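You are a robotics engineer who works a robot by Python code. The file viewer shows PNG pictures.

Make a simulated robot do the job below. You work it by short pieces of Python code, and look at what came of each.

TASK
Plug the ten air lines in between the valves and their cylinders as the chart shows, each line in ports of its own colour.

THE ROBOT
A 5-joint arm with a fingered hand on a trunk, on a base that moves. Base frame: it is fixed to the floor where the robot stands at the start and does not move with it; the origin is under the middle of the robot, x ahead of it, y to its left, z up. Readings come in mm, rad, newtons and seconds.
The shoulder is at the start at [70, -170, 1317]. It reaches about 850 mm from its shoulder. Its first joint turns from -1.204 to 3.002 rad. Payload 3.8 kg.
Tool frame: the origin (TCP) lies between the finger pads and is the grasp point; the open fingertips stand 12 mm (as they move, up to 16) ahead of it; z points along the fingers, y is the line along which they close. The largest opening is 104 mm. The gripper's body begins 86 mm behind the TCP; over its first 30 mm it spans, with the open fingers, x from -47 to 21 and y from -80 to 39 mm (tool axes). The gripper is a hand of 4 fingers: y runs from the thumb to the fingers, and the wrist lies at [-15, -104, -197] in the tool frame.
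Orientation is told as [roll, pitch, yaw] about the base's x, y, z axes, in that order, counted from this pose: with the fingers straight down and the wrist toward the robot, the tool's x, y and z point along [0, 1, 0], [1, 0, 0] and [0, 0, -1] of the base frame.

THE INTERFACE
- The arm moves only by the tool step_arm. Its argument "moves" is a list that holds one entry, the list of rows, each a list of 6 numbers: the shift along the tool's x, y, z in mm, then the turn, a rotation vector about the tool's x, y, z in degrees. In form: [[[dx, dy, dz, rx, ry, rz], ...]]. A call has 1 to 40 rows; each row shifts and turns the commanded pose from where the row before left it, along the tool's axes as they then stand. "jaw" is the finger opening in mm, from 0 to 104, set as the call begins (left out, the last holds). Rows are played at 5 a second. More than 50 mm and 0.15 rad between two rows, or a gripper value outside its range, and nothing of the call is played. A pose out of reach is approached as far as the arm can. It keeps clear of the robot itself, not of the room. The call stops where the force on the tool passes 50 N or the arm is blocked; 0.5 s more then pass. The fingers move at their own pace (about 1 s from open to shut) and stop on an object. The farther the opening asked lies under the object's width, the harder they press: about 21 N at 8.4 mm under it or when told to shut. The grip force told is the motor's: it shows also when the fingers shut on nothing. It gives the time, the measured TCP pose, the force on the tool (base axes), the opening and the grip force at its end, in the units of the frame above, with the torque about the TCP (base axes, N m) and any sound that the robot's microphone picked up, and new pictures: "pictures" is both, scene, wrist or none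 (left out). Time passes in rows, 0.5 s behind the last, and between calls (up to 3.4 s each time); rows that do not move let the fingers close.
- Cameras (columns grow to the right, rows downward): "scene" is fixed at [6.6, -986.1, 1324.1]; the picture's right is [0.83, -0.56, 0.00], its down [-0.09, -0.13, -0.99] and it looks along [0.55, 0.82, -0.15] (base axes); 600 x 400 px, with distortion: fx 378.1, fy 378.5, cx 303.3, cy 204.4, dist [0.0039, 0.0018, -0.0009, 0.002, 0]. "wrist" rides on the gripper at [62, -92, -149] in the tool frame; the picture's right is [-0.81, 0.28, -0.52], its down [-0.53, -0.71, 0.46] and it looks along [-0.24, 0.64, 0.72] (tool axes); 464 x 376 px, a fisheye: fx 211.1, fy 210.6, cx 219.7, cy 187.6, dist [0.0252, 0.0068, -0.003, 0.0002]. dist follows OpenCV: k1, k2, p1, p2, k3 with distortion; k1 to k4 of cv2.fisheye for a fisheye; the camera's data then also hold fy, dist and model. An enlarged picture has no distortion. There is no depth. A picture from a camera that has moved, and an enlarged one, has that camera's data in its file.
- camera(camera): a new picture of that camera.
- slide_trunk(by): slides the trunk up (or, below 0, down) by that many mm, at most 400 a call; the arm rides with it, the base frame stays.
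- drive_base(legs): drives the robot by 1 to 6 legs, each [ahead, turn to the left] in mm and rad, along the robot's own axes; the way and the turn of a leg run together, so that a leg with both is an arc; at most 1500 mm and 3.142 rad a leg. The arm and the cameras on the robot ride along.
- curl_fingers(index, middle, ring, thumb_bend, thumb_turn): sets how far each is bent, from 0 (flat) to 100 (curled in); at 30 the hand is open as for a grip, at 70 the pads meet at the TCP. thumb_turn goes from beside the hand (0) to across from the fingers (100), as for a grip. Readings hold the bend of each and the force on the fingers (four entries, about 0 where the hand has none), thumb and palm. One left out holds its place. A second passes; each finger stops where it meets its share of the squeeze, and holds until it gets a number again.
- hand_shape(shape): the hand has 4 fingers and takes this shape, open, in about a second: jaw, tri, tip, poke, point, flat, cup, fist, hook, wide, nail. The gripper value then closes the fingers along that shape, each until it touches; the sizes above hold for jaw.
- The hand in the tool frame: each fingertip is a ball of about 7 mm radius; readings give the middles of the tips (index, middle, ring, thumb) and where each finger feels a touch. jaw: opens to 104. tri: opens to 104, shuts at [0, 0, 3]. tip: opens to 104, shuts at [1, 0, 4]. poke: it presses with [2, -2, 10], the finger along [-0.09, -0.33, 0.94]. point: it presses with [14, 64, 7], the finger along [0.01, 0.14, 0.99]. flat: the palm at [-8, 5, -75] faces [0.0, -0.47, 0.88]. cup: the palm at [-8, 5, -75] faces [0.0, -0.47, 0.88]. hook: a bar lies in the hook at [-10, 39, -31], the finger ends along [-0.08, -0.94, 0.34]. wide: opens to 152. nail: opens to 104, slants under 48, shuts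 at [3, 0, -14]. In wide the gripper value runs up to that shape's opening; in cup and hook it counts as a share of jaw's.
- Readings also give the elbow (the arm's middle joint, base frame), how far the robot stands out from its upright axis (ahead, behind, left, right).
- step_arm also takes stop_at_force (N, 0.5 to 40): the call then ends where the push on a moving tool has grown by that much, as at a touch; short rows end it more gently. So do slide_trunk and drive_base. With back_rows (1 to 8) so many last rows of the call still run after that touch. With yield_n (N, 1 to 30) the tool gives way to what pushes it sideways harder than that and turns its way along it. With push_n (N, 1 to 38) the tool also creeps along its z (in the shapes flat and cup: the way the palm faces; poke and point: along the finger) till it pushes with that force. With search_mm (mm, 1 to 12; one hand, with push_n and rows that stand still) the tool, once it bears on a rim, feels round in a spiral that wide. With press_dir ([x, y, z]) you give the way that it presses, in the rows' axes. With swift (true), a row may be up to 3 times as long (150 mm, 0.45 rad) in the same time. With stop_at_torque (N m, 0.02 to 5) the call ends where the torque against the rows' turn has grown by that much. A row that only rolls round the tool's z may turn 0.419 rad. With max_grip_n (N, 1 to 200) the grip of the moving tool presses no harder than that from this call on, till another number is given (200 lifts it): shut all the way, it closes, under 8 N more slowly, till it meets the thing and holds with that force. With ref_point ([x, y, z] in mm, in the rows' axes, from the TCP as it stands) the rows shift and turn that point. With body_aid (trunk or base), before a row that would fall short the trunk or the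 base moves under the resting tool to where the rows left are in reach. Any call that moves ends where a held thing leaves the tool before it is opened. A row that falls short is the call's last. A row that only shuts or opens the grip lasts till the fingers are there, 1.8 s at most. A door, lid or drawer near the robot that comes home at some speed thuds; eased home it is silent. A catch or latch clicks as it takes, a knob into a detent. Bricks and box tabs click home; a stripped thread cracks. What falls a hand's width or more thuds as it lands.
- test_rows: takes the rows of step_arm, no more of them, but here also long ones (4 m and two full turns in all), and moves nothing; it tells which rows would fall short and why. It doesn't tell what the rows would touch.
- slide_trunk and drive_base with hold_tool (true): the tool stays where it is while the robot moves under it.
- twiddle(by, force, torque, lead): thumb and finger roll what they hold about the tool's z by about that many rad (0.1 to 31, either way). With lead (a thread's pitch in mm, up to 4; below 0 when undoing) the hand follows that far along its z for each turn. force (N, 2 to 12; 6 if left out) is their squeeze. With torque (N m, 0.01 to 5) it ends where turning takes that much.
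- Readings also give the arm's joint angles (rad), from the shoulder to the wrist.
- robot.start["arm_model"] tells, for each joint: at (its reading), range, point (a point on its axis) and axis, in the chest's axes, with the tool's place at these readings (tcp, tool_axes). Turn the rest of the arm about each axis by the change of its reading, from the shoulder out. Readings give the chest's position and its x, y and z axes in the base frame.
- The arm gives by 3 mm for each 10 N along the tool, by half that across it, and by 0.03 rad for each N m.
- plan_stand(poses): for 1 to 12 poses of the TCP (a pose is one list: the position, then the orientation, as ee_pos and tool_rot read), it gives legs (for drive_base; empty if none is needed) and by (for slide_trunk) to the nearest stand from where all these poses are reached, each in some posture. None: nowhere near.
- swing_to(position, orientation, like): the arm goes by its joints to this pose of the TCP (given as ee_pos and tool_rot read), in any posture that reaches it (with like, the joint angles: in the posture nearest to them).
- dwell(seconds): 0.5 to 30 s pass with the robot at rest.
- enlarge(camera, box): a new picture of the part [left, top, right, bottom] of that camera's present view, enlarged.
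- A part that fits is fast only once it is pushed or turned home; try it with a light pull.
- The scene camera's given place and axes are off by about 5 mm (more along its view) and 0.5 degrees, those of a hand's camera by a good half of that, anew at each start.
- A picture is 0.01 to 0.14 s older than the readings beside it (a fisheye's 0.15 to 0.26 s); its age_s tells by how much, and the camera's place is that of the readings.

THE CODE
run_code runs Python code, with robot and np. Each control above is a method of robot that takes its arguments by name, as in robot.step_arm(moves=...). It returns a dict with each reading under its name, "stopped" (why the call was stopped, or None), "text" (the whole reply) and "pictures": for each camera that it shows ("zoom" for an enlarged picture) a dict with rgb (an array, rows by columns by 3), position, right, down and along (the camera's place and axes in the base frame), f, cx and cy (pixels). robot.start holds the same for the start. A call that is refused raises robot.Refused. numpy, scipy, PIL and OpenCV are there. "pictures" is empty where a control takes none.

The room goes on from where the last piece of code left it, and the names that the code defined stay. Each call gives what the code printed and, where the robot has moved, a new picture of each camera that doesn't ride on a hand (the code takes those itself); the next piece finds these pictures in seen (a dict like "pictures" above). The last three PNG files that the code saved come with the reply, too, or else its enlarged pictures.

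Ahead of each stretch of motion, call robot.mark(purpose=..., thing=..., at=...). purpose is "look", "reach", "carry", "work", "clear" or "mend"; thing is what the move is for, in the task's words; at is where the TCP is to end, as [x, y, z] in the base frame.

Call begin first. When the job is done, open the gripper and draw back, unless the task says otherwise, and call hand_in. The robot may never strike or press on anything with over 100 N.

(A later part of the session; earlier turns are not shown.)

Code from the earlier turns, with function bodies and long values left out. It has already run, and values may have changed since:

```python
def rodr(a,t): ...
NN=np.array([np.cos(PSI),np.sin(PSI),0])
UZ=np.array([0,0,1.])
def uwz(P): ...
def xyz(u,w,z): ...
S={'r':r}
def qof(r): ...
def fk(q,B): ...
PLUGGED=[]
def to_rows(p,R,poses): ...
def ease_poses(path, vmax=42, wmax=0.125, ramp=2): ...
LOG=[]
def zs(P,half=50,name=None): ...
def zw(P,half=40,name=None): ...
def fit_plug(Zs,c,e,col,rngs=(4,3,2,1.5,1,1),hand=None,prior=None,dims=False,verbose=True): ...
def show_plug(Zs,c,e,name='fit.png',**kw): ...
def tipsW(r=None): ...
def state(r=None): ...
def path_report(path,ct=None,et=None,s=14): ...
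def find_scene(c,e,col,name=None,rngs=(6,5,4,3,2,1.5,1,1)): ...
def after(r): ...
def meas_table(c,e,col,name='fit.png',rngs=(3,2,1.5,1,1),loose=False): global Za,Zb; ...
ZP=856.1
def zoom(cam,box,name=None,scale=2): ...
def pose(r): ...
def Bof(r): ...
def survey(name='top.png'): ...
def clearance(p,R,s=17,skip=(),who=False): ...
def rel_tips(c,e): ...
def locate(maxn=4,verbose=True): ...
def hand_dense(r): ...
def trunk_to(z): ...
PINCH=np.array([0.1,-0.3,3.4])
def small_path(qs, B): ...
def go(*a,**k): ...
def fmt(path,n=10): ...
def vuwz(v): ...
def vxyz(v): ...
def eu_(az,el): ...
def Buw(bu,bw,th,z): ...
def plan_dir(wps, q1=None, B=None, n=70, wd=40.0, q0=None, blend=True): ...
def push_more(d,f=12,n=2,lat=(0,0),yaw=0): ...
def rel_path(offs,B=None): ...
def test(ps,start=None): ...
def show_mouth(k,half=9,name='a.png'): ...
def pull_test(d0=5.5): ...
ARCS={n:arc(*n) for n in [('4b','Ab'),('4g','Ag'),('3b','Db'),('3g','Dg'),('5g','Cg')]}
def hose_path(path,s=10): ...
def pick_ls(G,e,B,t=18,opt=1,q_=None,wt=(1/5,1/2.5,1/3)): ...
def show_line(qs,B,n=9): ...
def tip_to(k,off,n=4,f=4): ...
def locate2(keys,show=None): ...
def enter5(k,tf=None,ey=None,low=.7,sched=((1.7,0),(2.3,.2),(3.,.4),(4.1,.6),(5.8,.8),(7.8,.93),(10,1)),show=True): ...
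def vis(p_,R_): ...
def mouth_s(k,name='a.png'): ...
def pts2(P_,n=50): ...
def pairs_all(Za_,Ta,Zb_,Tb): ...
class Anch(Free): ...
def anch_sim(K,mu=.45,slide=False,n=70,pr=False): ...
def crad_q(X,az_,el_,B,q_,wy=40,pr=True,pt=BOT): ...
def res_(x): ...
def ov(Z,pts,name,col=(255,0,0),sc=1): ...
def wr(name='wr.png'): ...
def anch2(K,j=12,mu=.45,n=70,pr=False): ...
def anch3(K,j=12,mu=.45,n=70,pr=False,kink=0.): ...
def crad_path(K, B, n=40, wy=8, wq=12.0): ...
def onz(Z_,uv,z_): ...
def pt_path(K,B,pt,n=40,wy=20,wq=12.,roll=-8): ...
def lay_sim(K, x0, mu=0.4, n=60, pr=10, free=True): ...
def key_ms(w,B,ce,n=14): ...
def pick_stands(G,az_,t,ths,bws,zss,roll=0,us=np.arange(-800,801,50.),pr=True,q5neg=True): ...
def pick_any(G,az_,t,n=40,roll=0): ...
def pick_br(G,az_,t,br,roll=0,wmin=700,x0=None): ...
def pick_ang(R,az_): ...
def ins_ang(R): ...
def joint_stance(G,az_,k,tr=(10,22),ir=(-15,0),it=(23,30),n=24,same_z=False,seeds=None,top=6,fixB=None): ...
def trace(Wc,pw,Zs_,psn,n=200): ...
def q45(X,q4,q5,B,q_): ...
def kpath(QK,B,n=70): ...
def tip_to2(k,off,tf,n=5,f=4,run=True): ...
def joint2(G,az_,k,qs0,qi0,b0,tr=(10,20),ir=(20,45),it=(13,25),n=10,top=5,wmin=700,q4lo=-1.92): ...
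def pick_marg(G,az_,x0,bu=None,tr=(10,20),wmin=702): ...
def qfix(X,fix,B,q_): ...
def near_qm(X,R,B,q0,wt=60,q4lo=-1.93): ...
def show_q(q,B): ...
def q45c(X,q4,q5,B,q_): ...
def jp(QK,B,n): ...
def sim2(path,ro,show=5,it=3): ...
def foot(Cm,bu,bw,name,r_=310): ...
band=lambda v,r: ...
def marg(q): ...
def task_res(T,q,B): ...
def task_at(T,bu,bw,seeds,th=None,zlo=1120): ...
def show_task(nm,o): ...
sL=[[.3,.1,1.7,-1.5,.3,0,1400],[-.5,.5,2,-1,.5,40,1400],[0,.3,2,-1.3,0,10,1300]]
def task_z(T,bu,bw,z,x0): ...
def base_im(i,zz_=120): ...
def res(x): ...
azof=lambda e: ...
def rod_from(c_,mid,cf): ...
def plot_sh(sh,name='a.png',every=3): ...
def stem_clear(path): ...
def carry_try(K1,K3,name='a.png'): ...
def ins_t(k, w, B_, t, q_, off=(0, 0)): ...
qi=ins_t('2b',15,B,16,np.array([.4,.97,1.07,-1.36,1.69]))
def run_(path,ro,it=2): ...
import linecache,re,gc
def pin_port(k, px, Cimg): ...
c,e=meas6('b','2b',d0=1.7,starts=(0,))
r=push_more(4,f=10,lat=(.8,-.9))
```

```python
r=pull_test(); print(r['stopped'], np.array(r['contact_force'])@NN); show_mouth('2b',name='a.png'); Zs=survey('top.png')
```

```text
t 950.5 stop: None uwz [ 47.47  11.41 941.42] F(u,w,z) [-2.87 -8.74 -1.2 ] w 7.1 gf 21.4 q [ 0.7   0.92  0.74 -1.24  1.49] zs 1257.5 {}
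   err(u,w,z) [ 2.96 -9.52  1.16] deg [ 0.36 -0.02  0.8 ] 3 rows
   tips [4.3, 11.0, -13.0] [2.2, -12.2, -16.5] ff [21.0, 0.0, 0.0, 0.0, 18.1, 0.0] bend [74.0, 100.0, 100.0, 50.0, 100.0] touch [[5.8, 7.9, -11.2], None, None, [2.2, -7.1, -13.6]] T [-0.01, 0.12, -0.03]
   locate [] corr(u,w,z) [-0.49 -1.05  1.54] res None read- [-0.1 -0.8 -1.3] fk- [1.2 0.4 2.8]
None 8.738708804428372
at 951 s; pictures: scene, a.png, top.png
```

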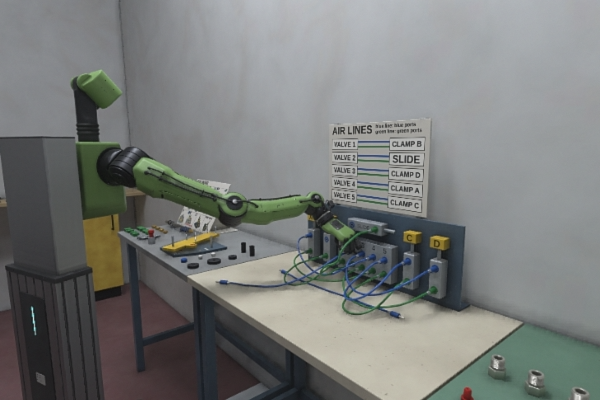

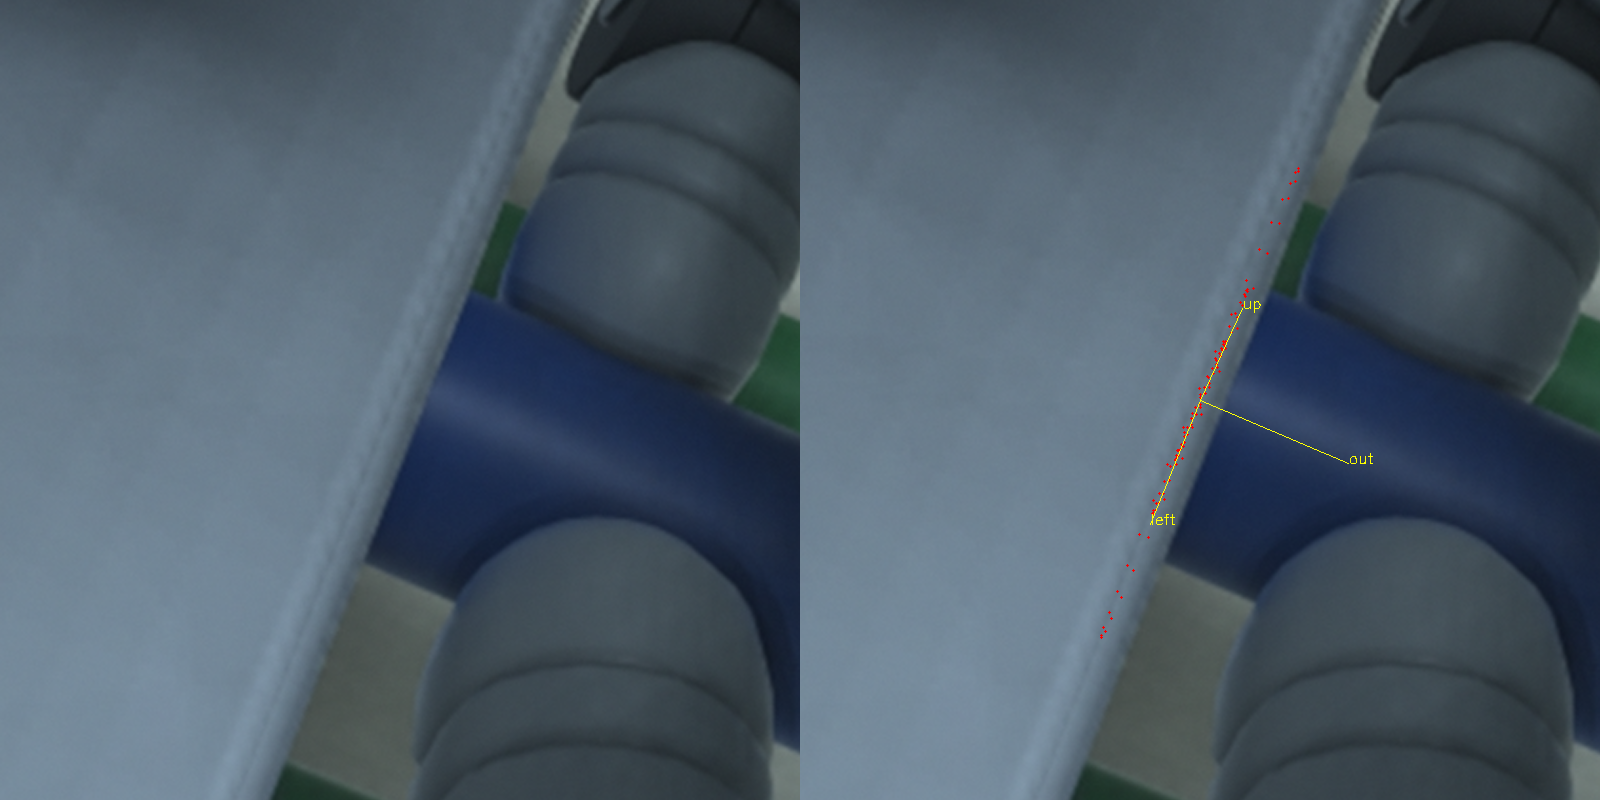

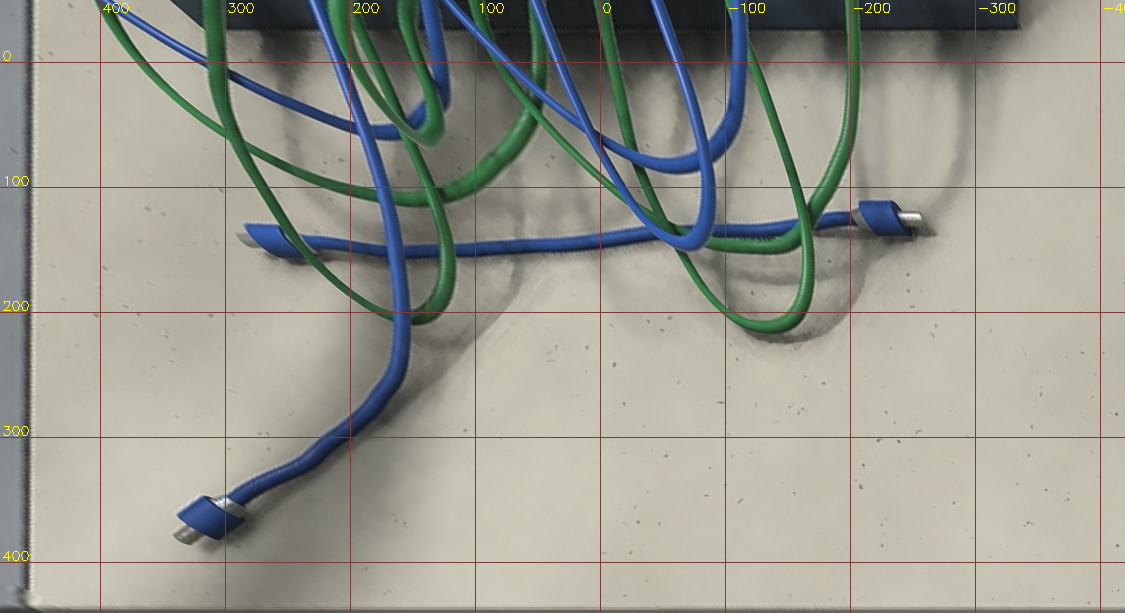

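```python
PLUGGED.append('2b'); B=Bof(S['r']); bu,bw=uwz(np.r_[B[:2],0])[:2]; th0=np.degrees(B[2])
cf,ef_,_=find_scene(xyz(308,367,ZP),vxyz(eu_(42,0)),'b','a.png'); print(uwz(cf),azof(ef_))
Gf=cf-7*ef_; Gf[2]=ZP-2; T3=('p',Gf,azof(ef_),(14,24))
sL2=sL+[[-.8,.7,1.7,-.3,1.2,45,1430],[-.3,.3,1.9,-1.,.2,20,1400]]
for th in (0,10,20,th0,40,50,60): show_task(f'pick {th:.0f}',task_at(T3,bu,bw,sL2,th=th))
for z in (1250,1330,1400,1450):
    for th in (20,th0,40,50): B_=Buw(bu,bw,th,z); q_=ins_t('Sb',-10,B_,17,qi); p_,R_=fk(q_,B_); print(z,round(th),np.round(q_,2),np.round(ins_ang(R_)),np.round(uwz(p_+R_@PINCH)),np.round(clearance(p_,R_,9)))
```

```text
fit c [470.76 198.11 856.03] uwz [306.15 366.36 856.03] e(u,w,z) [0.816, 0.578, -0.008] n [77] med 0.1 sd [0.33 0.84 0.32 0.68 0.29]
[306.15 366.36 856.03] 35.301243106956136
   pick 0 21.8 [0, 1480] [-0.23  0.11  1.5  -0.56 -0.43] [-21. -22.  -1.]
   pick 10 20.3 [10, 1480] [-0.35  0.26  1.54 -0.49 -0.18] [-18. -21.   0.]
   pick 20 6.3 [20, 1304] [-0.97  1.38  1.99 -0.13  1.24] [-6.  8.  3.]
   pick 29 3.0 [29, 1343] [-1.04  1.29  1.78  0.12  1.24] [-1. 13.  0.]
   pick 40 2.6 [40, 1401] [-1.03  1.    1.54  0.25  1.12] [-1. 13.  0.]
   pick 50 1.3 [50, 1448] [-0.97  0.79  1.27  0.42  1.05] [-1. 13.  0.]
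   pick 60 0.0 [60, 1465] [-0.93  0.67  0.95  0.71  1.12] [ 0. 19.  0.]
1250 20 [ 1.07  0.8   0.73 -1.49  1.28] [ 0. 17.  9.] [  52.   27. 1049.] [ 19. 190.  46.]
1250 29 [ 0.67  1.01  1.05 -1.52  1.46] [  0.  17. -10.] [  52.   27. 1049.] [ 19. 193.  57.]
1250 40 [-0.03  1.31  1.19 -1.52  1.93] [ -0.  17. -38.] [  53.   27. 1049.] [ 19. 176.  72.]
1250 50 [-0.39  1.36  1.   -1.57  2.2 ] [ -3.  14. -54.] [  55.   23. 1040.] [-14. 157.  42.]
1330 20 [ 0.94  0.76  0.68 -1.32  1.36] [ 0. 17.  7.] [  52.   27. 1049.] [ 19. 191.  47.]
1330 29 [ 0.58  0.95  0.94 -1.36  1.56] [ 0. 17. -8.] [  52.   27. 1049.] [ 19. 193.  56.]
1330 40 [ 0.05  1.17  1.05 -1.37  1.93] [ -0.  17. -29.] [  53.   27. 1049.] [ 19. 181.  68.]
1330 50 [-0.38  1.26  0.96 -1.41  2.25] [ -0.  17. -46.] [  53.   27. 1049.] [  7. 172.  68.]
1400 20 [ 0.98  0.73  0.37 -1.06  1.37] [ 0. 18.  9.] [  52.   29. 1049.] [ 20. 190.  46.]
1400 29 [ 0.6   0.88  0.72 -1.17  1.58] [ 0. 17. -4.] [  52.   27. 1049.] [ 19. 196.  53.]
1400 40 [ 0.16  1.06  0.84 -1.2   1.91] [ -0.  17. -21.] [  52.   27. 1049.] [ 19. 186.  65.]
1400 50 [-0.19  1.14  0.78 -1.2   2.19] [ -0.  17. -34.] [  53.   27. 1049.] [ 19. 178.  70.]
1450 20 [ 0.87  0.7   0.37 -0.93  1.45] [ 1. 20.  7.] [  55.   36. 1051.] [ 27. 192.  50.]
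1450 29 [ 0.75  0.84  0.37 -0.93  1.53] [ 0. 17.  2.] [  52.   28. 1049.] [ 20. 194.  50.]
1450 40 [ 0.3   0.99  0.6  -1.01  1.86] [  0.  17. -14.] [  52.   27. 1049.] [ 19. 190.  61.]
1450 50 [-0.01  1.06  0.55 -0.99  2.11] [ -0.  17. -25.] [  53.   27. 1049.] [ 19. 183.  67.]
at 951 s; pictures: a.png
```

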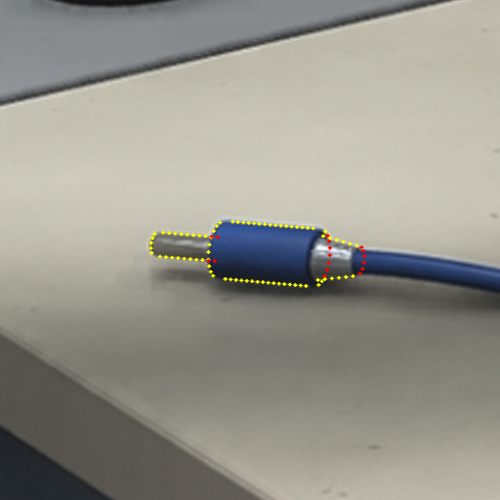

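```python
print([ (j.get('range')) for j in robot.start['arm_model']['joints']] if isinstance(robot.start['arm_model'],dict) and 'joints' in robot.start['arm_model'] else robot.start['arm_model'])
for z in (1330,1345,1360,1380):
    for t in (10,14,18):
        B_=Buw(bu,bw,th0,z); q_,a_,c_=pick_ls(Gf,ef_,B_,t,1,q_=np.array([-1.,1.25,1.78,.1,1.24])); print(z,t,np.round(q_,2),np.round(a_,1),round(c_,2))
for th,z in ((36,1390),(42,1410),(48,1440)):
    for t in (14,18):
        B_=Buw(bu,bw,th,z); q_,a_,c_=pick_ls(Gf,ef_,B_,t,1,q_=np.array([-1.,1.,1.5,.3,1.1])); print(th,z,t,np.round(q_,2),np.round(a_,1),round(c_,2))
```

```text
{'at': [2.21657, 0.87493, 0.0, 0.35483, 0.0, -1.92562, -0.87493], 'range': [[-1.15192, 2.96706], [-0.40143, 2.56563], [0.0, 0.0], [0.03491, 2.51327], [0.0, 0.0], [-2.00713, 2.00713], [-3.00197, 3.00197]], 'point': [[69.9, -100.0, 0.1], [69.9, -169.2, 0.1], [122.1, -247.3, 39.4], [225.9, -429.7, 154.8], [272.5, -502.9, 194.6], [324.7, -641.6, 317.9], [357.8, -641.6, 273.9]], 'axis': [[0.0, -1.0, 0.0003], [0.6018, -0.0002, -0.7986], [0.0, 0.0, 0.0], [-0.613, -0.6411, -0.4617], [0.0, 0.0, 0.0], [-0.613, -0.6411, -0.4617], [0.6018, -0.0002, -0.7986]], 'slides': [False, False, False, False, False, False, False], 'tcp': [429.2, -626.7, 120.6], 'tool_axes': [[0.0001, 1.0, -0.0002], [1.0, -0.0001, 0.0], [0.0, -0.0002, -1.0]]}
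1330 10 [-1.05  1.33  1.7   0.34  1.15] [ 8.9 14.9  4.7] 4.91
1330 14 [-1.05  1.32  1.7   0.33  1.22] [ 5.4 17.4  3.5] 2.26
1330 18 [-1.05  1.32  1.7   0.32  1.29] [ 2.  19.7  2.3] 0.63
1345 10 [-1.04  1.28  1.8   0.06  1.19] [ 0.4 10.1 -0.2] 0.0
1345 14 [-1.03  1.26  1.77  0.11  1.23] [-2.2 13.4  0.8] 0.17
1345 18 [-1.02  1.23  1.74  0.17  1.28] [-5.  16.6  1.6] 0.82
1360 10 [-0.98  1.13  1.79  0.01  1.11] [-5.5  8.6  3. ] 1.29
1360 14 [-0.97  1.12  1.76  0.06  1.17] [-7.9 12.1  3.7] 2.36
1360 18 [-0.97  1.1   1.73  0.12  1.22] [-10.6  15.5   4.3] 3.77
1380 10 [-0.91  0.97  1.75 -0.02  1.02] [-10.8   7.4   5.9] 4.82
1380 14 [-0.91  0.97  1.72  0.03  1.08] [-13.3  11.    6.5] 6.63
1380 18 [-0.9   0.96  1.69  0.09  1.14] [-15.9  14.6   6.9] 8.68
36 1390 14 [-1.    1.03  1.61  0.19  1.14] [-4.3 12.9  1.7] 0.64
36 1390 18 [-0.99  1.01  1.57  0.24  1.19] [-7.  16.2  2.5] 1.57
42 1410 14 [-1.02  0.95  1.49  0.29  1.11] [-1.4 13.6  0.5] 0.07
42 1410 18 [-1.    0.93  1.45  0.35  1.17] [-4.2 16.9  1.4] 0.55
48 1440 14 [-0.98  0.82  1.32  0.39  1.07] [-1.5 13.6  0.5] 0.08
48 1440 18 [-0.96  0.81  1.27  0.45  1.13] [-4.3 16.8  1.4] 0.59
at 951 s; pictures: none, as the robot has not moved
```

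```python
ARCS[('2b','free')]=np.array([[46,13,953.5],[47,55,951],[55,100,943],[72,150,928],[100,200,903],[140,255,872],[195,305,854],[250,335,852],[285,352,854]])
B2=Buw(bu,bw,th0,1341); qp,a_,c_=pick_ls(Gf,ef_,B2,15,1,q_=np.array([-1.,1.25,1.78,.1,1.24])); print(qp,a_)
for h in (20,28): qh,ah,_=pick_ls(Gf+h*UZ,ef_,B2,15,1,q_=qp); print(h,qh,ah)
qs=rel_path([(2,6,9),(6,18,30),(14,40,58)]); print(np.round(qs,2)); path=kpath(qs,B); fmt(path); path_report(path[10:],s=10); hose_path(path,10); ps=ease_poses(path,vmax=26,ramp=2); print(len(ps),test(ps))
pz=[fk(qs[-1],np.r_[B[:3],z]) for z in np.linspace(B[3],1341,8)]; path_report(pz,s=10); hose_path(pz,10)
qm=qfix((300,330,960),{3:-.15,4:1.25},B2,np.array([-.9,1.25,1.8,-.15,1.25])); print(qm)
p2=jp([qs[-1],qm,qh],B2,40); fmt(p2); path_report(p2,s=11); hose_path(p2,11)
```

```text
[-1.05  1.29  1.76  0.15  1.26] [-0.98 14.7   0.31]
20 [-1.05  1.34  1.66  0.44  1.23] [ 7.95 20.03  5.37]
28 [-1.05  1.36  1.63  0.53  1.22] [10.57 21.57  7.04]
[[ 0.7   0.92  0.74 -1.24  1.49]
 [ 0.68  0.92  0.8  -1.3   1.49]
 [ 0.64  0.95  0.92 -1.43  1.51]
 [ 0.58  0.99  1.09 -1.61  1.53]]
    [[48, 12, 957], [49, 16, 962], [51, 19, 968], [52, 23, 975], [53, 26, 981], [54, 30, 987], [56, 34, 993], [57, 39, 999], [59, 43, 1005], [61, 48, 1010], [62, 52, 1015]]
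min clr wall 9 table 111 plugs -0
   hand-hose {'3bDb': (11, 1, 13, 0), '2bfree': (0, 0, 13, 0)}
5 every row is in reach
fingertips at the last pose, as now bent (base frame): [[810.0, -22.0, 1014.0], [786.0, -4.0, 1053.0], [768.0, -1.0, 1056.0], [805.0, 1.0, 1013.0]]
min clr wall 32 table 159 plugs 53
   hand-hose {}
[-0.93  1.36  1.92 -0.15  1.25]
    [[62, 52, 1101], [73, 66, 1106], [102, 76, 1092], [141, 90, 1060], [183, 113, 1017], [225, 147, 971], [265, 193, 929], [302, 246, 899], [337, 303, 886], [331, 342, 879], [301, 362, 882]]
min clr wall 32 table 24 plugs 79
   hand-hose {'4bAb': (13, 1, 113, 20)}
at 951 s; pictures: scene
```

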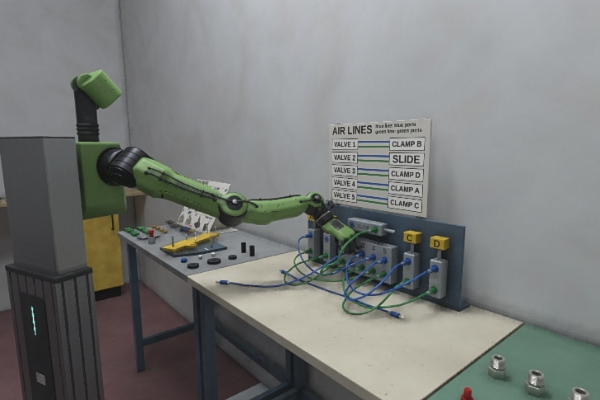

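```python
robot.mark(purpose="clear",thing="blue air line plug in valve 2",at=[float(v) for v in ps[-1][0]])
r=go([pose(S['r'])]*2+ps,jaw=19); assert r['stopped'] is None; state()
robot.mark(purpose="reach",thing="free plug of the blue air line from valve 2",at=[float(v) for v in Gf])
r=trunk_to(1402); print(r['stopped']); locate(); B=Bof(S['r']); print(B)
cf,ef_,_=find_scene(cf,ef_,'b','a.png'); print(uwz(cf),azof(ef_)); Z=zoom('scene',[270,200,420,300],'b.png')
```

```text
t 953.5 stop: None uwz [ 58.76  55.9  996.64] F(u,w,z) [-0.31 -0.07 -0.9 ] w 19.7 gf 0.0 q [ 0.57  0.98  1.08 -1.61  1.54] zs 1257.5 {}
   err(u,w,z) [-0.88  4.36 -4.42] deg [ 0.03  0.38 -0.37] 7 rows
   tips [3.0, 17.2, -13.9] [3.1, -17.5, -14.5] ff [0.1, 0.0, 0.0, 0.1, 0.0, 0.1] bend [72.0, 93.0, 95.0, 50.0, 100.0] touch None T [-0.02, -0.01, 0.01]
t 955.8 stop: None uwz [  58.95   56.23 1140.08] F(u,w,z) [ 0.51  0.04 -0.3 ] w 19.7 gf 0.1 q [ 0.57  0.98  1.09 -1.61  1.53] zs 1400.5 {}
   B [73.886, 416.493, 0.5, 1397.551]
None
   locate [] corr(u,w,z) [ 0.55 -2.17  1.76] res None read- [ 1.1 -0.2  0.6] fk- [1.  1.  1.2]
[  75.98  417.27    0.5  1399.31]
  fit c [470.7  198.12 856.04] uwz [306.16 366.41 856.04] e(u,w,z) [0.817, 0.576, -0.007] n [77] med 0.09 sd [0.32 0.82 0.31 0.66 0.28]
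[306.16 366.41 856.04] 35.18024106006128
at 956 s; pictures: scene, a.png, b.png
```

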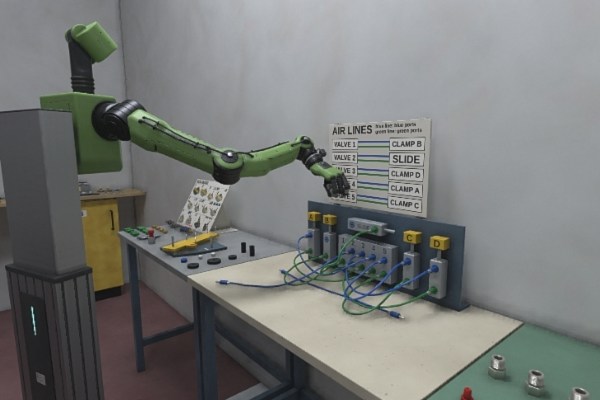

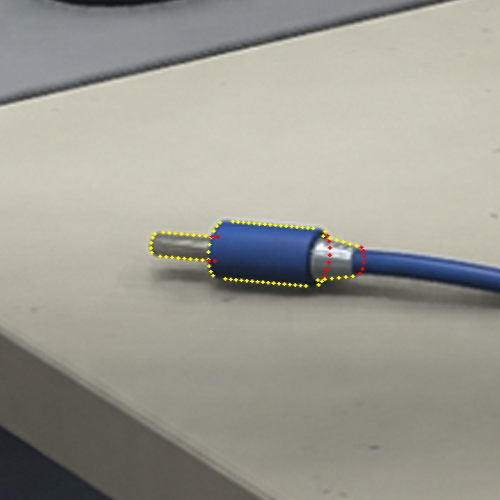

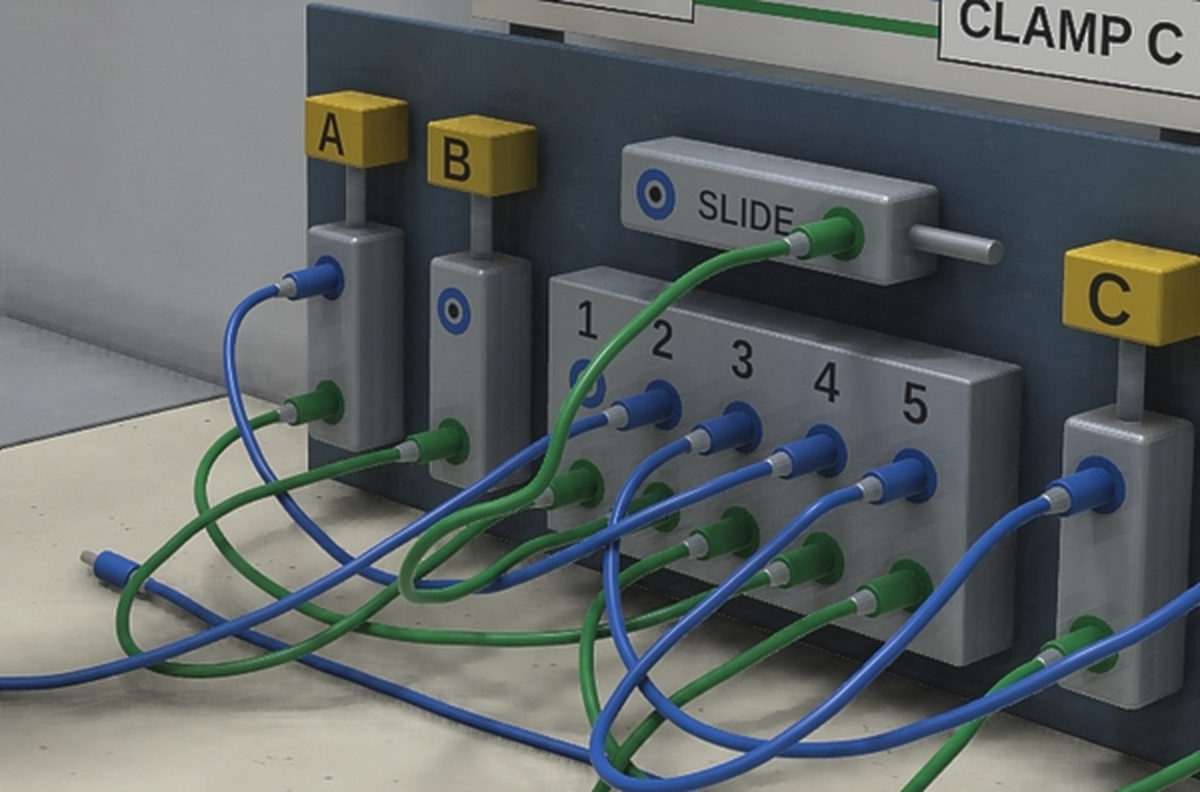

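```python
B2=B.copy(); B2[3]=1342; Gf=cf-7*ef_; Gf[2]=ZP-2
qp,a_,c_=pick_ls(Gf,ef_,B2,15,1,q_=np.array([-1.,1.25,1.78,.1,1.24])); qh,ah,_=pick_ls(Gf+8*UZ,ef_,B2,15,1,q_=qp); print(qp,a_,qh,ah)
q0=qof(S['r']); qm=np.array([-.3,1.15,1.75,-1.0,1.35])
path=kpath([q0,qm,qh],B); fmt(path); path_report(path,s=11); hose_path(path,11); ps=ease_poses(path,vmax=44,ramp=3); print(len(ps),test(ps))
print(np.round(uwz(np.array(S['r']['elbow']))))
```

```text
[-1.04  1.28  1.76  0.14  1.26] [-1.55 14.54  0.52] [-1.05  1.32  1.72  0.26  1.25] [ 2.69 16.76  1.9 ]
    [[62, 54, 1156], [83, 50, 1148], [131, 53, 1128], [181, 73, 1093], [203, 102, 1048], [211, 137, 1004], [224, 179, 966], [240, 226, 936], [260, 276, 918], [281, 325, 912], [300, 362, 919]]
min clr wall 34 table 58 plugs 94
   hand-hose {}
24 every row is in reach
fingertips at the last pose, as now bent (base frame): [[489.0, 205.0, 920.0], [488.0, 175.0, 948.0], [498.0, 160.0, 951.0], [465.0, 181.0, 919.0]]
[ 223.  381. 1259.]
at 956 s; pictures: scene
```

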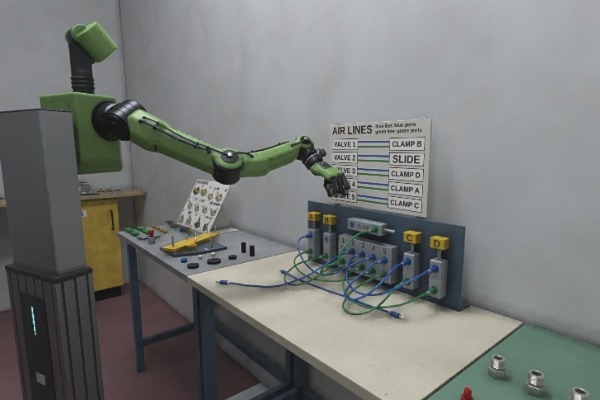

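```python
r=go(ps,jaw=21); assert r['stopped'] is None; locate(); c,e=meas_table(cf,ef_,'b'); print(rel_tips(c,e).round(1), pick_ang(pose(S['r'])[1],azof(e)), Bof(S['r']))
```

```text
t 960.2 stop: None uwz [243.68 248.21 911.41] F(u,w,z) [-0.48  0.25  0.  ] w 20.5 gf 0.0 q [-0.83  1.27  1.74 -0.27  1.27] zs 1400.8 {}
   err(u,w,z) [ -58.54 -114.41    6.12] deg [-16.43 -13.27 -20.17] 24 rows
Traceback (most recent call last):
  File "code690", line 1, in <module>
    r=go(ps,jaw=21); assert r['stopped'] is None; locate(); c,e=meas_table(cf,ef_,'b'); print(rel_tips(c,e).round(1), pick_ang(pose(S['r'])[1],azof(e)), Bof(S['r']))
  File "code104", line 7, in go
    return _go(*a,**k)
  File "code66", line 11, in go
    if 'out of reach' in r['text']: raise RuntimeError([l for l in r['text'].split('\n') if 'out of reach' in l])
                                    ^^^^^^^^^^^^^^^^^^^^^^^^^^^^^^^^^^^^^^^^^^^^^^^^^^^^^^^^^^^^^^^^^^^^^^^^^^^^^
RuntimeError: ["out of reach, approached as far as the arm can: row 19 (row 19: the arm can't take that pose from this posture; short by 23.0 mm and 0.087 rad)"]
at 960 s; pictures: scene
```

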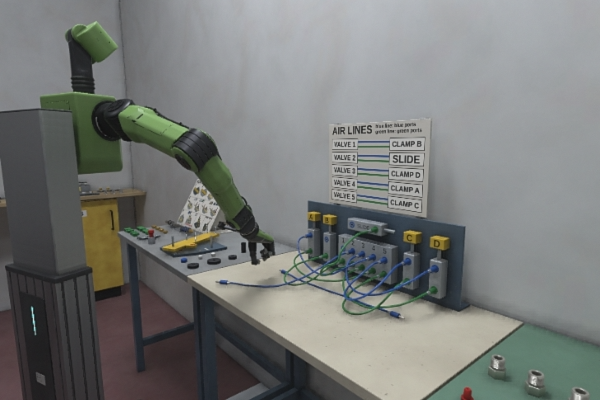

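```python
print(S['r']['text'][:1500]); locate(); B=Bof(S['r']); q0=qof(S['r']); print(q0,B)
Qp=plan_dir.Q
for qt in (q0+[-.05,0,0,0,0],q0+[-.15,0,0,0,0],q0+[0,0,0,.15,0],q0+[0,0,0,.4,0],q0+[-.1,.02,0,.25,0],qh):
    p_=kpath([q0,np.array(qt)],B,20); print(np.round(qt,2),test(ease_poses(p_,vmax=25,wmax=.08,ramp=1)).split('\n')[0])
```

```text
clock: 960.2
ee_pos: [595.4, 148.8, 911.6]
tool_rot: [-0.074, -0.063, 0.432]
contact_force: [-0.2, -0.5, 0.0]
torque: [-0.07, 0.0, 0.02]
gripper_width: 20.5
grasp_force: 0.0
shape: nail
bend: [72.0, 93.0, 95.0, 50.0, 100.0]
finger forces: [0.0, 0.0, 0.0, 0.0, 0.1, 0.0]
fingertips: [[3.0, 17.2, -13.9], [-9.5, -4.0, -48.6], [-25.5, -6.8, -56.1], [2.7, -16.9, -14.9]]
joint angles: [-0.833, 1.267, 0.0, 1.735, 0.0, -0.271, 1.274]
elbow: [326.8, -10.3, 1311.1]
out of reach, approached as far as the arm can: row 19 (row 19: the arm can't take that pose from this posture; short by 23.0 mm and 0.087 rad)
joints allow a turn about the tool's z of: [1.396, 0.0]
trunk travel left (down, up): [-854.0, 86.0]
robot x, y, heading: [79.0, 420.1, 0.498]
stands out: [385.0, 272.0, 309.0, 563.0]
chest position: [76.4, 417.4, 1400.8]
chest axes: [[0.8774, 0.4797, -0.0001], [-0.4797, 0.8774, 0.0003], [0.0003, -0.0002, 1.0]]
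   locate [] corr(u,w,z) [-0.   -0.14  0.53] res None read- [ 0.2 -0.1 -0.3] fk- [-0.1  0.1  0.9]
[-0.83  1.27  1.74 -0.27  1.27] [  76.51  417.26    0.5  1399.93]
[-0.88  1.27  1.74 -0.27  1.27] every row is in reach
[-0.98  1.27  1.74 -0.27  1.27] would fall short: row 4 (row 4: the arm can't take that pose from this posture; short by 9.0 mm and 0.017 rad; no clear posture reaches the last pose from here; with body_aid the robot looks for a place from which the rows are in reach)
[-0.83  1.27  1.74 -0.12  1.27] every row is in reach
[-0.83  1.27  1.74  0.13  1.27] would fall short: row 4 (row 4: the arm can't take that pose from this posture; short by 8.0 mm and 0.035 rad; no clear posture reaches the last pose from here; with body_aid the robot looks for a place from which the rows are in reach)
[-0.93  1.29  1.74 -0.02  1.27] would fall short: row 4 (row 4: the arm can't take that pose from this posture; short by 8.0 mm and 0.035 rad; no clear posture reaches the last pose from here; it does with the tool turned by [0.262, -0.052, -0.017] rad about the base axes; with body_aid the 
[-1.05  1.32  1.72  0.26  1.25] would fall short: row 4 (row 4: the arm can't take that pose from this posture; short by 9.0 mm and 0.035 rad; no clear posture reaches the last pose from here; with body_aid the robot looks for a place from which the rows are in reach)
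at 960 s; pictures: scene, 2748_zoom.png
```

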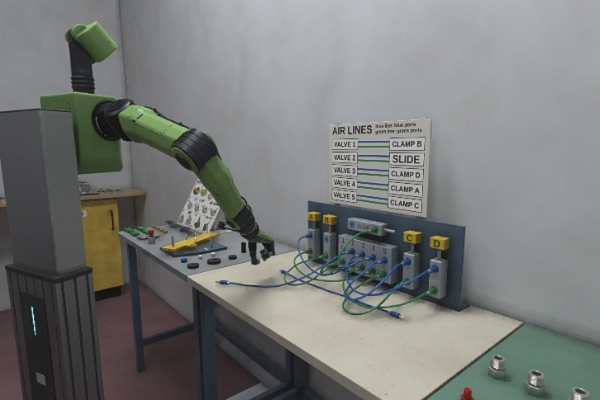

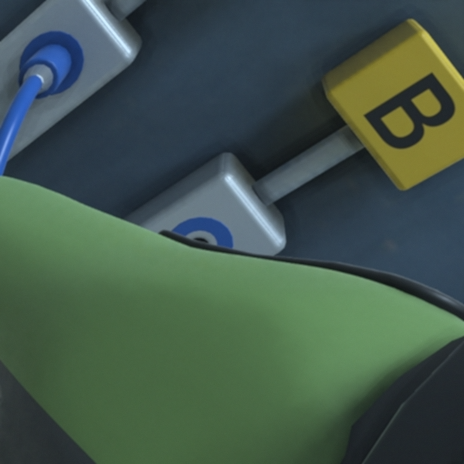

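```python
def probe(qt,n=12,q_from=None):
    qs_=[q0+(np.array(qt)-q0)*(i+1)/n for i in range(n)]; tx=robot.test_rows(moves=[to_rows(*pose(S['r']),small_path(qs_,B))])['text'].split('\n')[0]
    m=re.search(r'row (\d+)',tx); print(np.round(qt,2),'OK' if not m else (m.group(1),np.round(qs_[int(m.group(1))-1],2),tx[tx.find('(')+8:][:110]))
probe(q0+[-.25,0,0,0,0]); probe(q0+[0,0,0,.5,0]); probe(q0+[-.25,-.2,0,0,0]); probe(q0+[-.25,0,-.3,0,0]); probe(q0+[0,-.3,0,.5,0]); probe(q0+[0,0,-.4,.6,0]); probe(qh); probe(qh,24); probe(qp,30)
Qall=np.array([qof(r_) for r_ in LOG]); print(Qall.min(0),Qall.max(0))
```

```text
[-1.08  1.27  1.74 -0.27  1.27] ('4', array([-0.92,  1.27,  1.74, -0.27,  1.27]), "the arm can't take that pose from this posture; short by 10.0 mm and 0.017 rad; no clear posture reaches the l")
[-0.83  1.27  1.74  0.23  1.27] ('4', array([-0.83,  1.27,  1.74, -0.1 ,  1.27]), "the arm can't take that pose from this posture; short by 10.0 mm and 0.035 rad; no clear posture reaches the l")
[-1.08  1.07  1.74 -0.27  1.27] ('5', array([-0.94,  1.18,  1.74, -0.27,  1.27]), "the arm can't take that pose from this posture; short by 16.0 mm and 0.035 rad; no clear posture reaches the l")
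[-1.08  1.27  1.44 -0.27  1.27] ('5', array([-0.94,  1.27,  1.61, -0.27,  1.27]), "the arm can't take that pose from this posture; short by 19.0 mm and 0.035 rad; no clear posture reaches the l")
[-0.83  0.97  1.74  0.23  1.27] ('4', array([-0.83,  1.17,  1.74, -0.1 ,  1.27]), "the arm can't take that pose from this posture; short by 7.0 mm and 0.017 rad; no clear posture reaches the la")
[-0.83  1.27  1.34  0.33  1.27] ('4', array([-0.83,  1.27,  1.6 , -0.07,  1.27]), "the arm can't take that pose from this posture; short by 6.0 mm and 0.017 rad; no clear posture reaches the la")
[-1.05  1.32  1.72  0.26  1.25] ('4', array([-0.91,  1.28,  1.73, -0.09,  1.27]), "the arm can't take that pose from this posture; short by 10.0 mm and 0.052 rad; no clear posture reaches the l")
[-1.05  1.32  1.72  0.26  1.25] ('4', array([-0.87,  1.28,  1.73, -0.18,  1.27]), "the arm can't take that pose from this posture; short by 5.0 mm and 0.017 rad; no clear posture reaches the la")
[-1.04  1.28  1.76  0.14  1.26] ('4', array([-0.86,  1.27,  1.74, -0.22,  1.27]), "the arm can't take that pose from this posture; short by 5.0 mm and 0.017 rad; no clear posture reaches the la")
[-1.   -0.12  0.35 -1.98 -2.7 ] [0.94 1.41 2.44 0.81 2.87]
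at 960 s; pictures: scene
```

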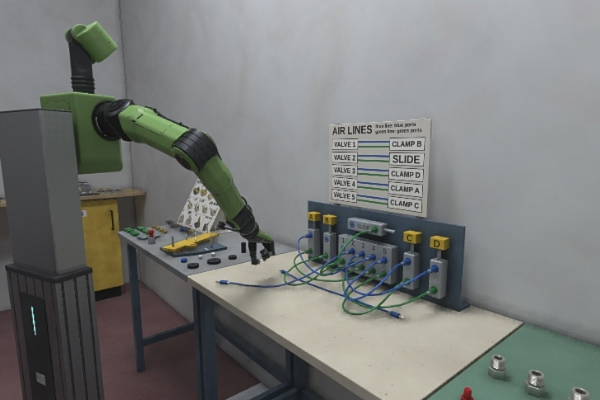

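```python
probe(q0+[.25,0,0,0,0]); probe(q0+[0,0,0,-.5,0]); probe(q0+[0,-.3,0,0,0]); probe(q0+[0,.1,0,0,0]); probe(q0+[0,0,-.4,0,0]); probe(q0+[0,0,.4,0,0]); probe(q0+[0,0,0,0,.4]); probe(q0+[0,0,0,0,-.4]); probe(q0*1.,8)
probe(qh,3); probe(qh,5); probe(q0+[-.25,0,0,0,0],3)
p_,R_=fk(qh,B); print(robot.test_rows(moves=[to_rows(*pose(S['r']),[(p_,R_)])])['text'])
```

```text
[-0.58  1.27  1.74 -0.27  1.27] ('4', array([-0.75,  1.27,  1.74, -0.27,  1.27]), "the arm can't take that pose from this posture; short by 13.0 mm and 0.017 rad; no clear posture reaches the l")
[-0.83  1.27  1.74 -0.77  1.27] ('5', array([-0.83,  1.27,  1.74, -0.48,  1.27]), "the arm can't take that pose from this posture; short by 9.0 mm and 0.035 rad; another posture of the arm reac")
[-0.83  0.97  1.74 -0.27  1.27] ('5', array([-0.83,  1.14,  1.74, -0.27,  1.27]), "the arm can't take that pose from this posture; short by 9.0 mm and 0.017 rad; no clear posture reaches the la")
[-0.83  1.37  1.74 -0.27  1.27] ('4', array([-0.83,  1.3 ,  1.74, -0.27,  1.27]), "the arm can't take that pose from this posture; short by 4.0 mm and 0.017 rad; no clear posture reaches the la")
[-0.83  1.27  1.34 -0.27  1.27] ('5', array([-0.83,  1.27,  1.57, -0.27,  1.27]), "the arm can't take that pose from this posture; short by 17.0 mm and 0.035 rad; no clear posture reaches the l")
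[-0.83  1.27  2.14 -0.27  1.27] ('4', array([-0.83,  1.27,  1.87, -0.27,  1.27]), "the arm can't take that pose from this posture; short by 18.0 mm and 0.035 rad; no clear posture reaches the l")
[-0.83  1.27  1.74 -0.27  1.67] ('4', array([-0.83,  1.27,  1.74, -0.27,  1.41]), "the arm can't take that pose from this posture; short by 4.0 mm and 0.035 rad; no clear posture reaches the la")
[-0.83  1.27  1.74 -0.27  0.87] OK
[-0.83  1.27  1.74 -0.27  1.27] OK
[-1.05  1.32  1.72  0.26  1.25] ('2', array([-0.98,  1.3 ,  1.73,  0.08,  1.26]), "the arm can't take that pose from this posture; short by 10.0 mm and 0.052 rad; no clear posture reaches the l")
[-1.05  1.32  1.72  0.26  1.25] ('4', array([-1.01,  1.31,  1.73,  0.16,  1.26]), "the arm can't take that pose from this posture; short by 8.0 mm and 0.035 rad; no clear posture reaches the la")
[-1.08  1.27  1.74 -0.27  1.27] OK
would fall short: row 1 (row 1: the arm can't take that pose from this posture; short by 118.0 mm and 0.471 rad; no clear posture reaches the last pose from here; with body_aid the robot looks for a place from which the rows are in reach)
fingertips at the last pose, as now bent (base frame): [[489.0, 210.0, 919.0], [488.0, 179.0, 947.0], [498.0, 164.0, 950.0], [464.0, 185.0, 919.0]]
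at 960 s; pictures: scene
```

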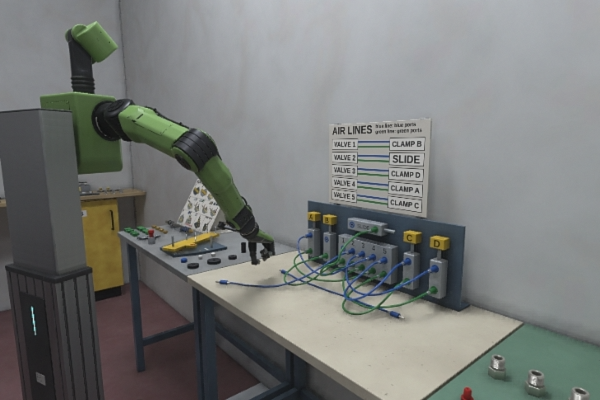

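```python
def probe2(qs_,off=None):
    ps_=small_path(qs_,B)
    if off is not None: ps_=[(p+off[0],rodr(np.array(off[1])/max(1e-9,np.linalg.norm(off[1])),np.linalg.norm(off[1]))@R) for p,R in ps_]
    tx=robot.test_rows(moves=[to_rows(*pose(S['r']),ps_)])['text'].split('\n')[0]; return tx[:150]
d1=np.array([.02,0,0,0,0])
print('zeros then move',probe2([q0]*6+[q0+d1*i for i in range(1,9)]))
print('move, pause, move',probe2([q0+d1*i for i in range(1,4)]+[q0+3*d1]*5+[q0+d1*i for i in range(4,9)]))
print('tiny',probe2([q0+d1*i*.1 for i in range(1,25)]))
print('big',probe2([q0+d1*i*3 for i in range(1,9)]))
for dz in (-8,-4,-2,2,4,8): print('dz',dz,probe2([q0+(qh-q0)*i/10 for i in range(1,11)],(UZ*dz,[0,0,0])))
print(robot.test_rows(moves=[[[0,0,0,0,0,0]]])['text']); print(tipsW(), (pose(S['r'])[0]+np.array(S['r']['fingertips'])@pose(S['r'])[1].T).round(1))
```

```text
zeros then move would fall short: row 11 (row 11: the arm can't take that pose from this posture; short by 13.0 mm and 0.017 rad; no clear posture reaches the last po
move, pause, move would fall short: row 10 (row 10: the arm can't take that pose from this posture; short by 13.0 mm and 0.017 rad; no clear posture reaches the last po
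tiny would fall short: row 4 (row 4: the arm can't take that pose from this posture; short by 3.0 mm and 0.0 rad; no clear posture reaches the last pose fr
big would fall short: row 4 (row 4: the arm can't take that pose from this posture; short by 12.0 mm and 0.017 rad; no clear posture reaches the last pose
dz -8 would fall short: row 1, 5 (row 1: the arm can't take that pose from this posture; short by 13.0 mm and 0.035 rad; no clear posture reaches the last p
dz -4 would fall short: row 1, 5 (row 1: the arm can't take that pose from this posture; short by 7.0 mm and 0.035 rad; no clear posture reaches the last po
dz -2 would fall short: row 2, 5 (row 2: the arm can't take that pose from this posture; short by 13.0 mm and 0.052 rad; no clear posture reaches the last p
dz 2 would fall short: row 5 (row 5: the arm can't take that pose from this posture; short by 6.0 mm and 0.035 rad; no clear posture reaches the last pose 
dz 4 every row is in reach
dz 8 would fall short: row 1, 5 (row 1: the arm can't take that pose from this posture; short by 8.0 mm and 0.017 rad; no clear posture reaches the last po
every row is in reach
fingertips at the last pose, as now bent (base frame): [[609.0, 164.0, 925.0], [592.0, 145.0, 958.0], [595.0, 130.0, 967.0], [577.0, 149.0, 923.0]]
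[[608.29 159.41 926.62]
 [577.42 144.93 925.52]] [[608.3 159.4 926.6]
 [591.2 140.6 960.8]
 [594.6 125.2 969.2]
 [577.4 144.9 925.5]]
at 960 s; pictures: scene
```

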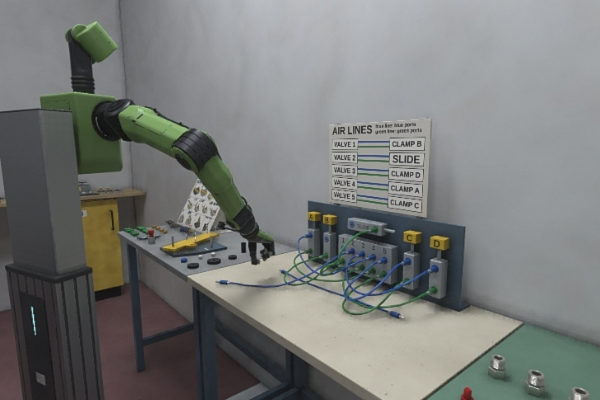

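```python
def with_dz(ps_,a,b): n=len(ps_); return [(p+UZ*(a+(b-a)*i/max(1,n-1)),R) for i,(p,R) in enumerate(ps_)]
def ok_rows(ps_): return robot.test_rows(moves=[to_rows(*pose(S['r']),ps_)])['text'].startswith('every row')
def fit_dz(ps_,As=(0,),Bs=range(-8,11,2),show=True):
    good=[(a,b) for a in As for b in Bs if ok_rows(with_dz(ps_,a,b))]
    if show: print('   feasible (first,last) dz',good)
    return good
fr=np.r_[np.cumsum([.5,1,1,1,1,1,.7,.35])]; fr/=fr[-1]
psh=small_path([q0+(qh-q0)*f for f in fr],B); fmt(psh,8); good=fit_dz(psh,As=(2,3,4,5,6),Bs=range(-2,11,1))
```

```text
[[251, 258, 923], [261, 273, 920], [269, 289, 917], [278, 306, 916], [286, 324, 916], [293, 342, 917], [298, 355, 919], [300, 362, 920], [300, 362, 920]]
   feasible (first,last) dz [(2, 4), (2, 5), (2, 6), (2, 7), (3, 4), (3, 5), (3, 6), (3, 7), (4, 3), (4, 4), (4, 5), (4, 6), (4, 7), (5, 3), (5, 4), (5, 5), (5, 6), (5, 7), (5, 8)]
at 960 s; pictures: scene
```

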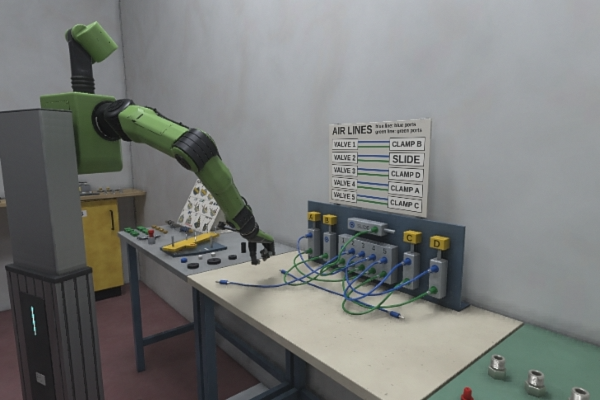

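```python
r=go(with_dz(psh,4,5.2),jaw=21); assert r['stopped'] is None; locate(); c,e=meas_table(cf,ef_,'b'); print(rel_tips(c,e).round(1), pick_ang(pose(S['r'])[1],azof(e)), Bof(S['r']))
```

```text
t 962.2 stop: None uwz [309.46 360.67 906.46] F(u,w,z) [-0.2   0.02  0.1 ] w 20.5 gf 0.0 q [-1.05  1.32  1.74  0.25  1.26] zs 1401.0 {}
   err(u,w,z) [ 7.32 -1.43 -4.65] deg [0.18 0.13 0.11] 8 rows
   locate [] corr(u,w,z) [-0.96  0.23  1.99] res None read- [-0.3 -0.4  1.1] fk- [ 0.2 -0.5  0.9]
  fit c [470.35 196.97 856.5 ] uwz [305.06 366.89 856.5 ] e(u,w,z) [0.8, 0.6, 0.002] n [78, 37] med 0.09 sd [0.1  0.14 0.09 0.29 0.21]
[[ -1.6 -23.6  66.7]
 [ -2.8  10.5  66.4]] [ 1.1  16.93  1.88] [  75.99  417.84    0.5  1400.06]
at 962 s; pictures: scene, fit.png
```

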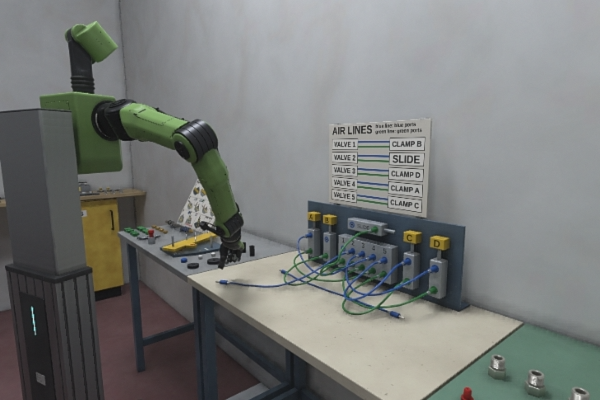

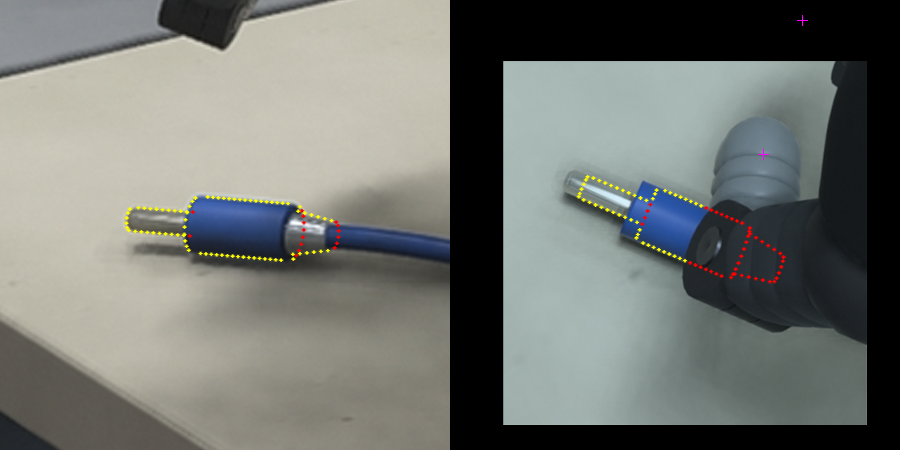

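```python
r=after(robot.slide_trunk(by=-50.)); print(r['stopped']); locate(); hd=hand_dense(S['r']); Zb=zw(c,39); Za=zs(c)
c,e=fit_plug([Zb],c+3*e,e,'b',hand=hd,rngs=(8,6,4,3,2,1.5,1,1),prior=lambda c,e: np.array([(c[2]-ZP)/.3,e[2]/.02])); show_plug([Za,Zb],c,e,name='fit.png',size=450,hand=hd,half_mm=55,extra=tipsW())
print(rel_tips(c,e).round(1), pick_ang(pose(S['r'])[1],azof(e)), Bof(S['r']))
```

```text
t 963.4 stop: None uwz [309.56 361.63 857.87] F(u,w,z) [-0.17  0.32 -0.4 ] w 20.5 gf 0.0 q [-1.04  1.32  1.74  0.24  1.26] zs 1351.7 {}
   B [74.09, 418.687, 0.5, 1349.336]
None
   locate [] corr(u,w,z) [-0.61 -1.25  1.43] res None read- [ 0.8 -1.3  0.5] fk- [0.5 0.8 0.9]
  fit c [470.35 200.12 856.27] uwz [308.19 366.54 856.27] e(u,w,z) [0.804, 0.595, 0.001] n [46] med 0.09 sd [0.24 0.23 0.46 0.42 0.56]
[[ -3.8 -22.2  17.8]
 [ -5.1  11.9  17.5]] [ 1.26 16.8   1.87] [  75.4   418.22    0.5  1350.77]
at 963 s; pictures: scene, fit.png
```

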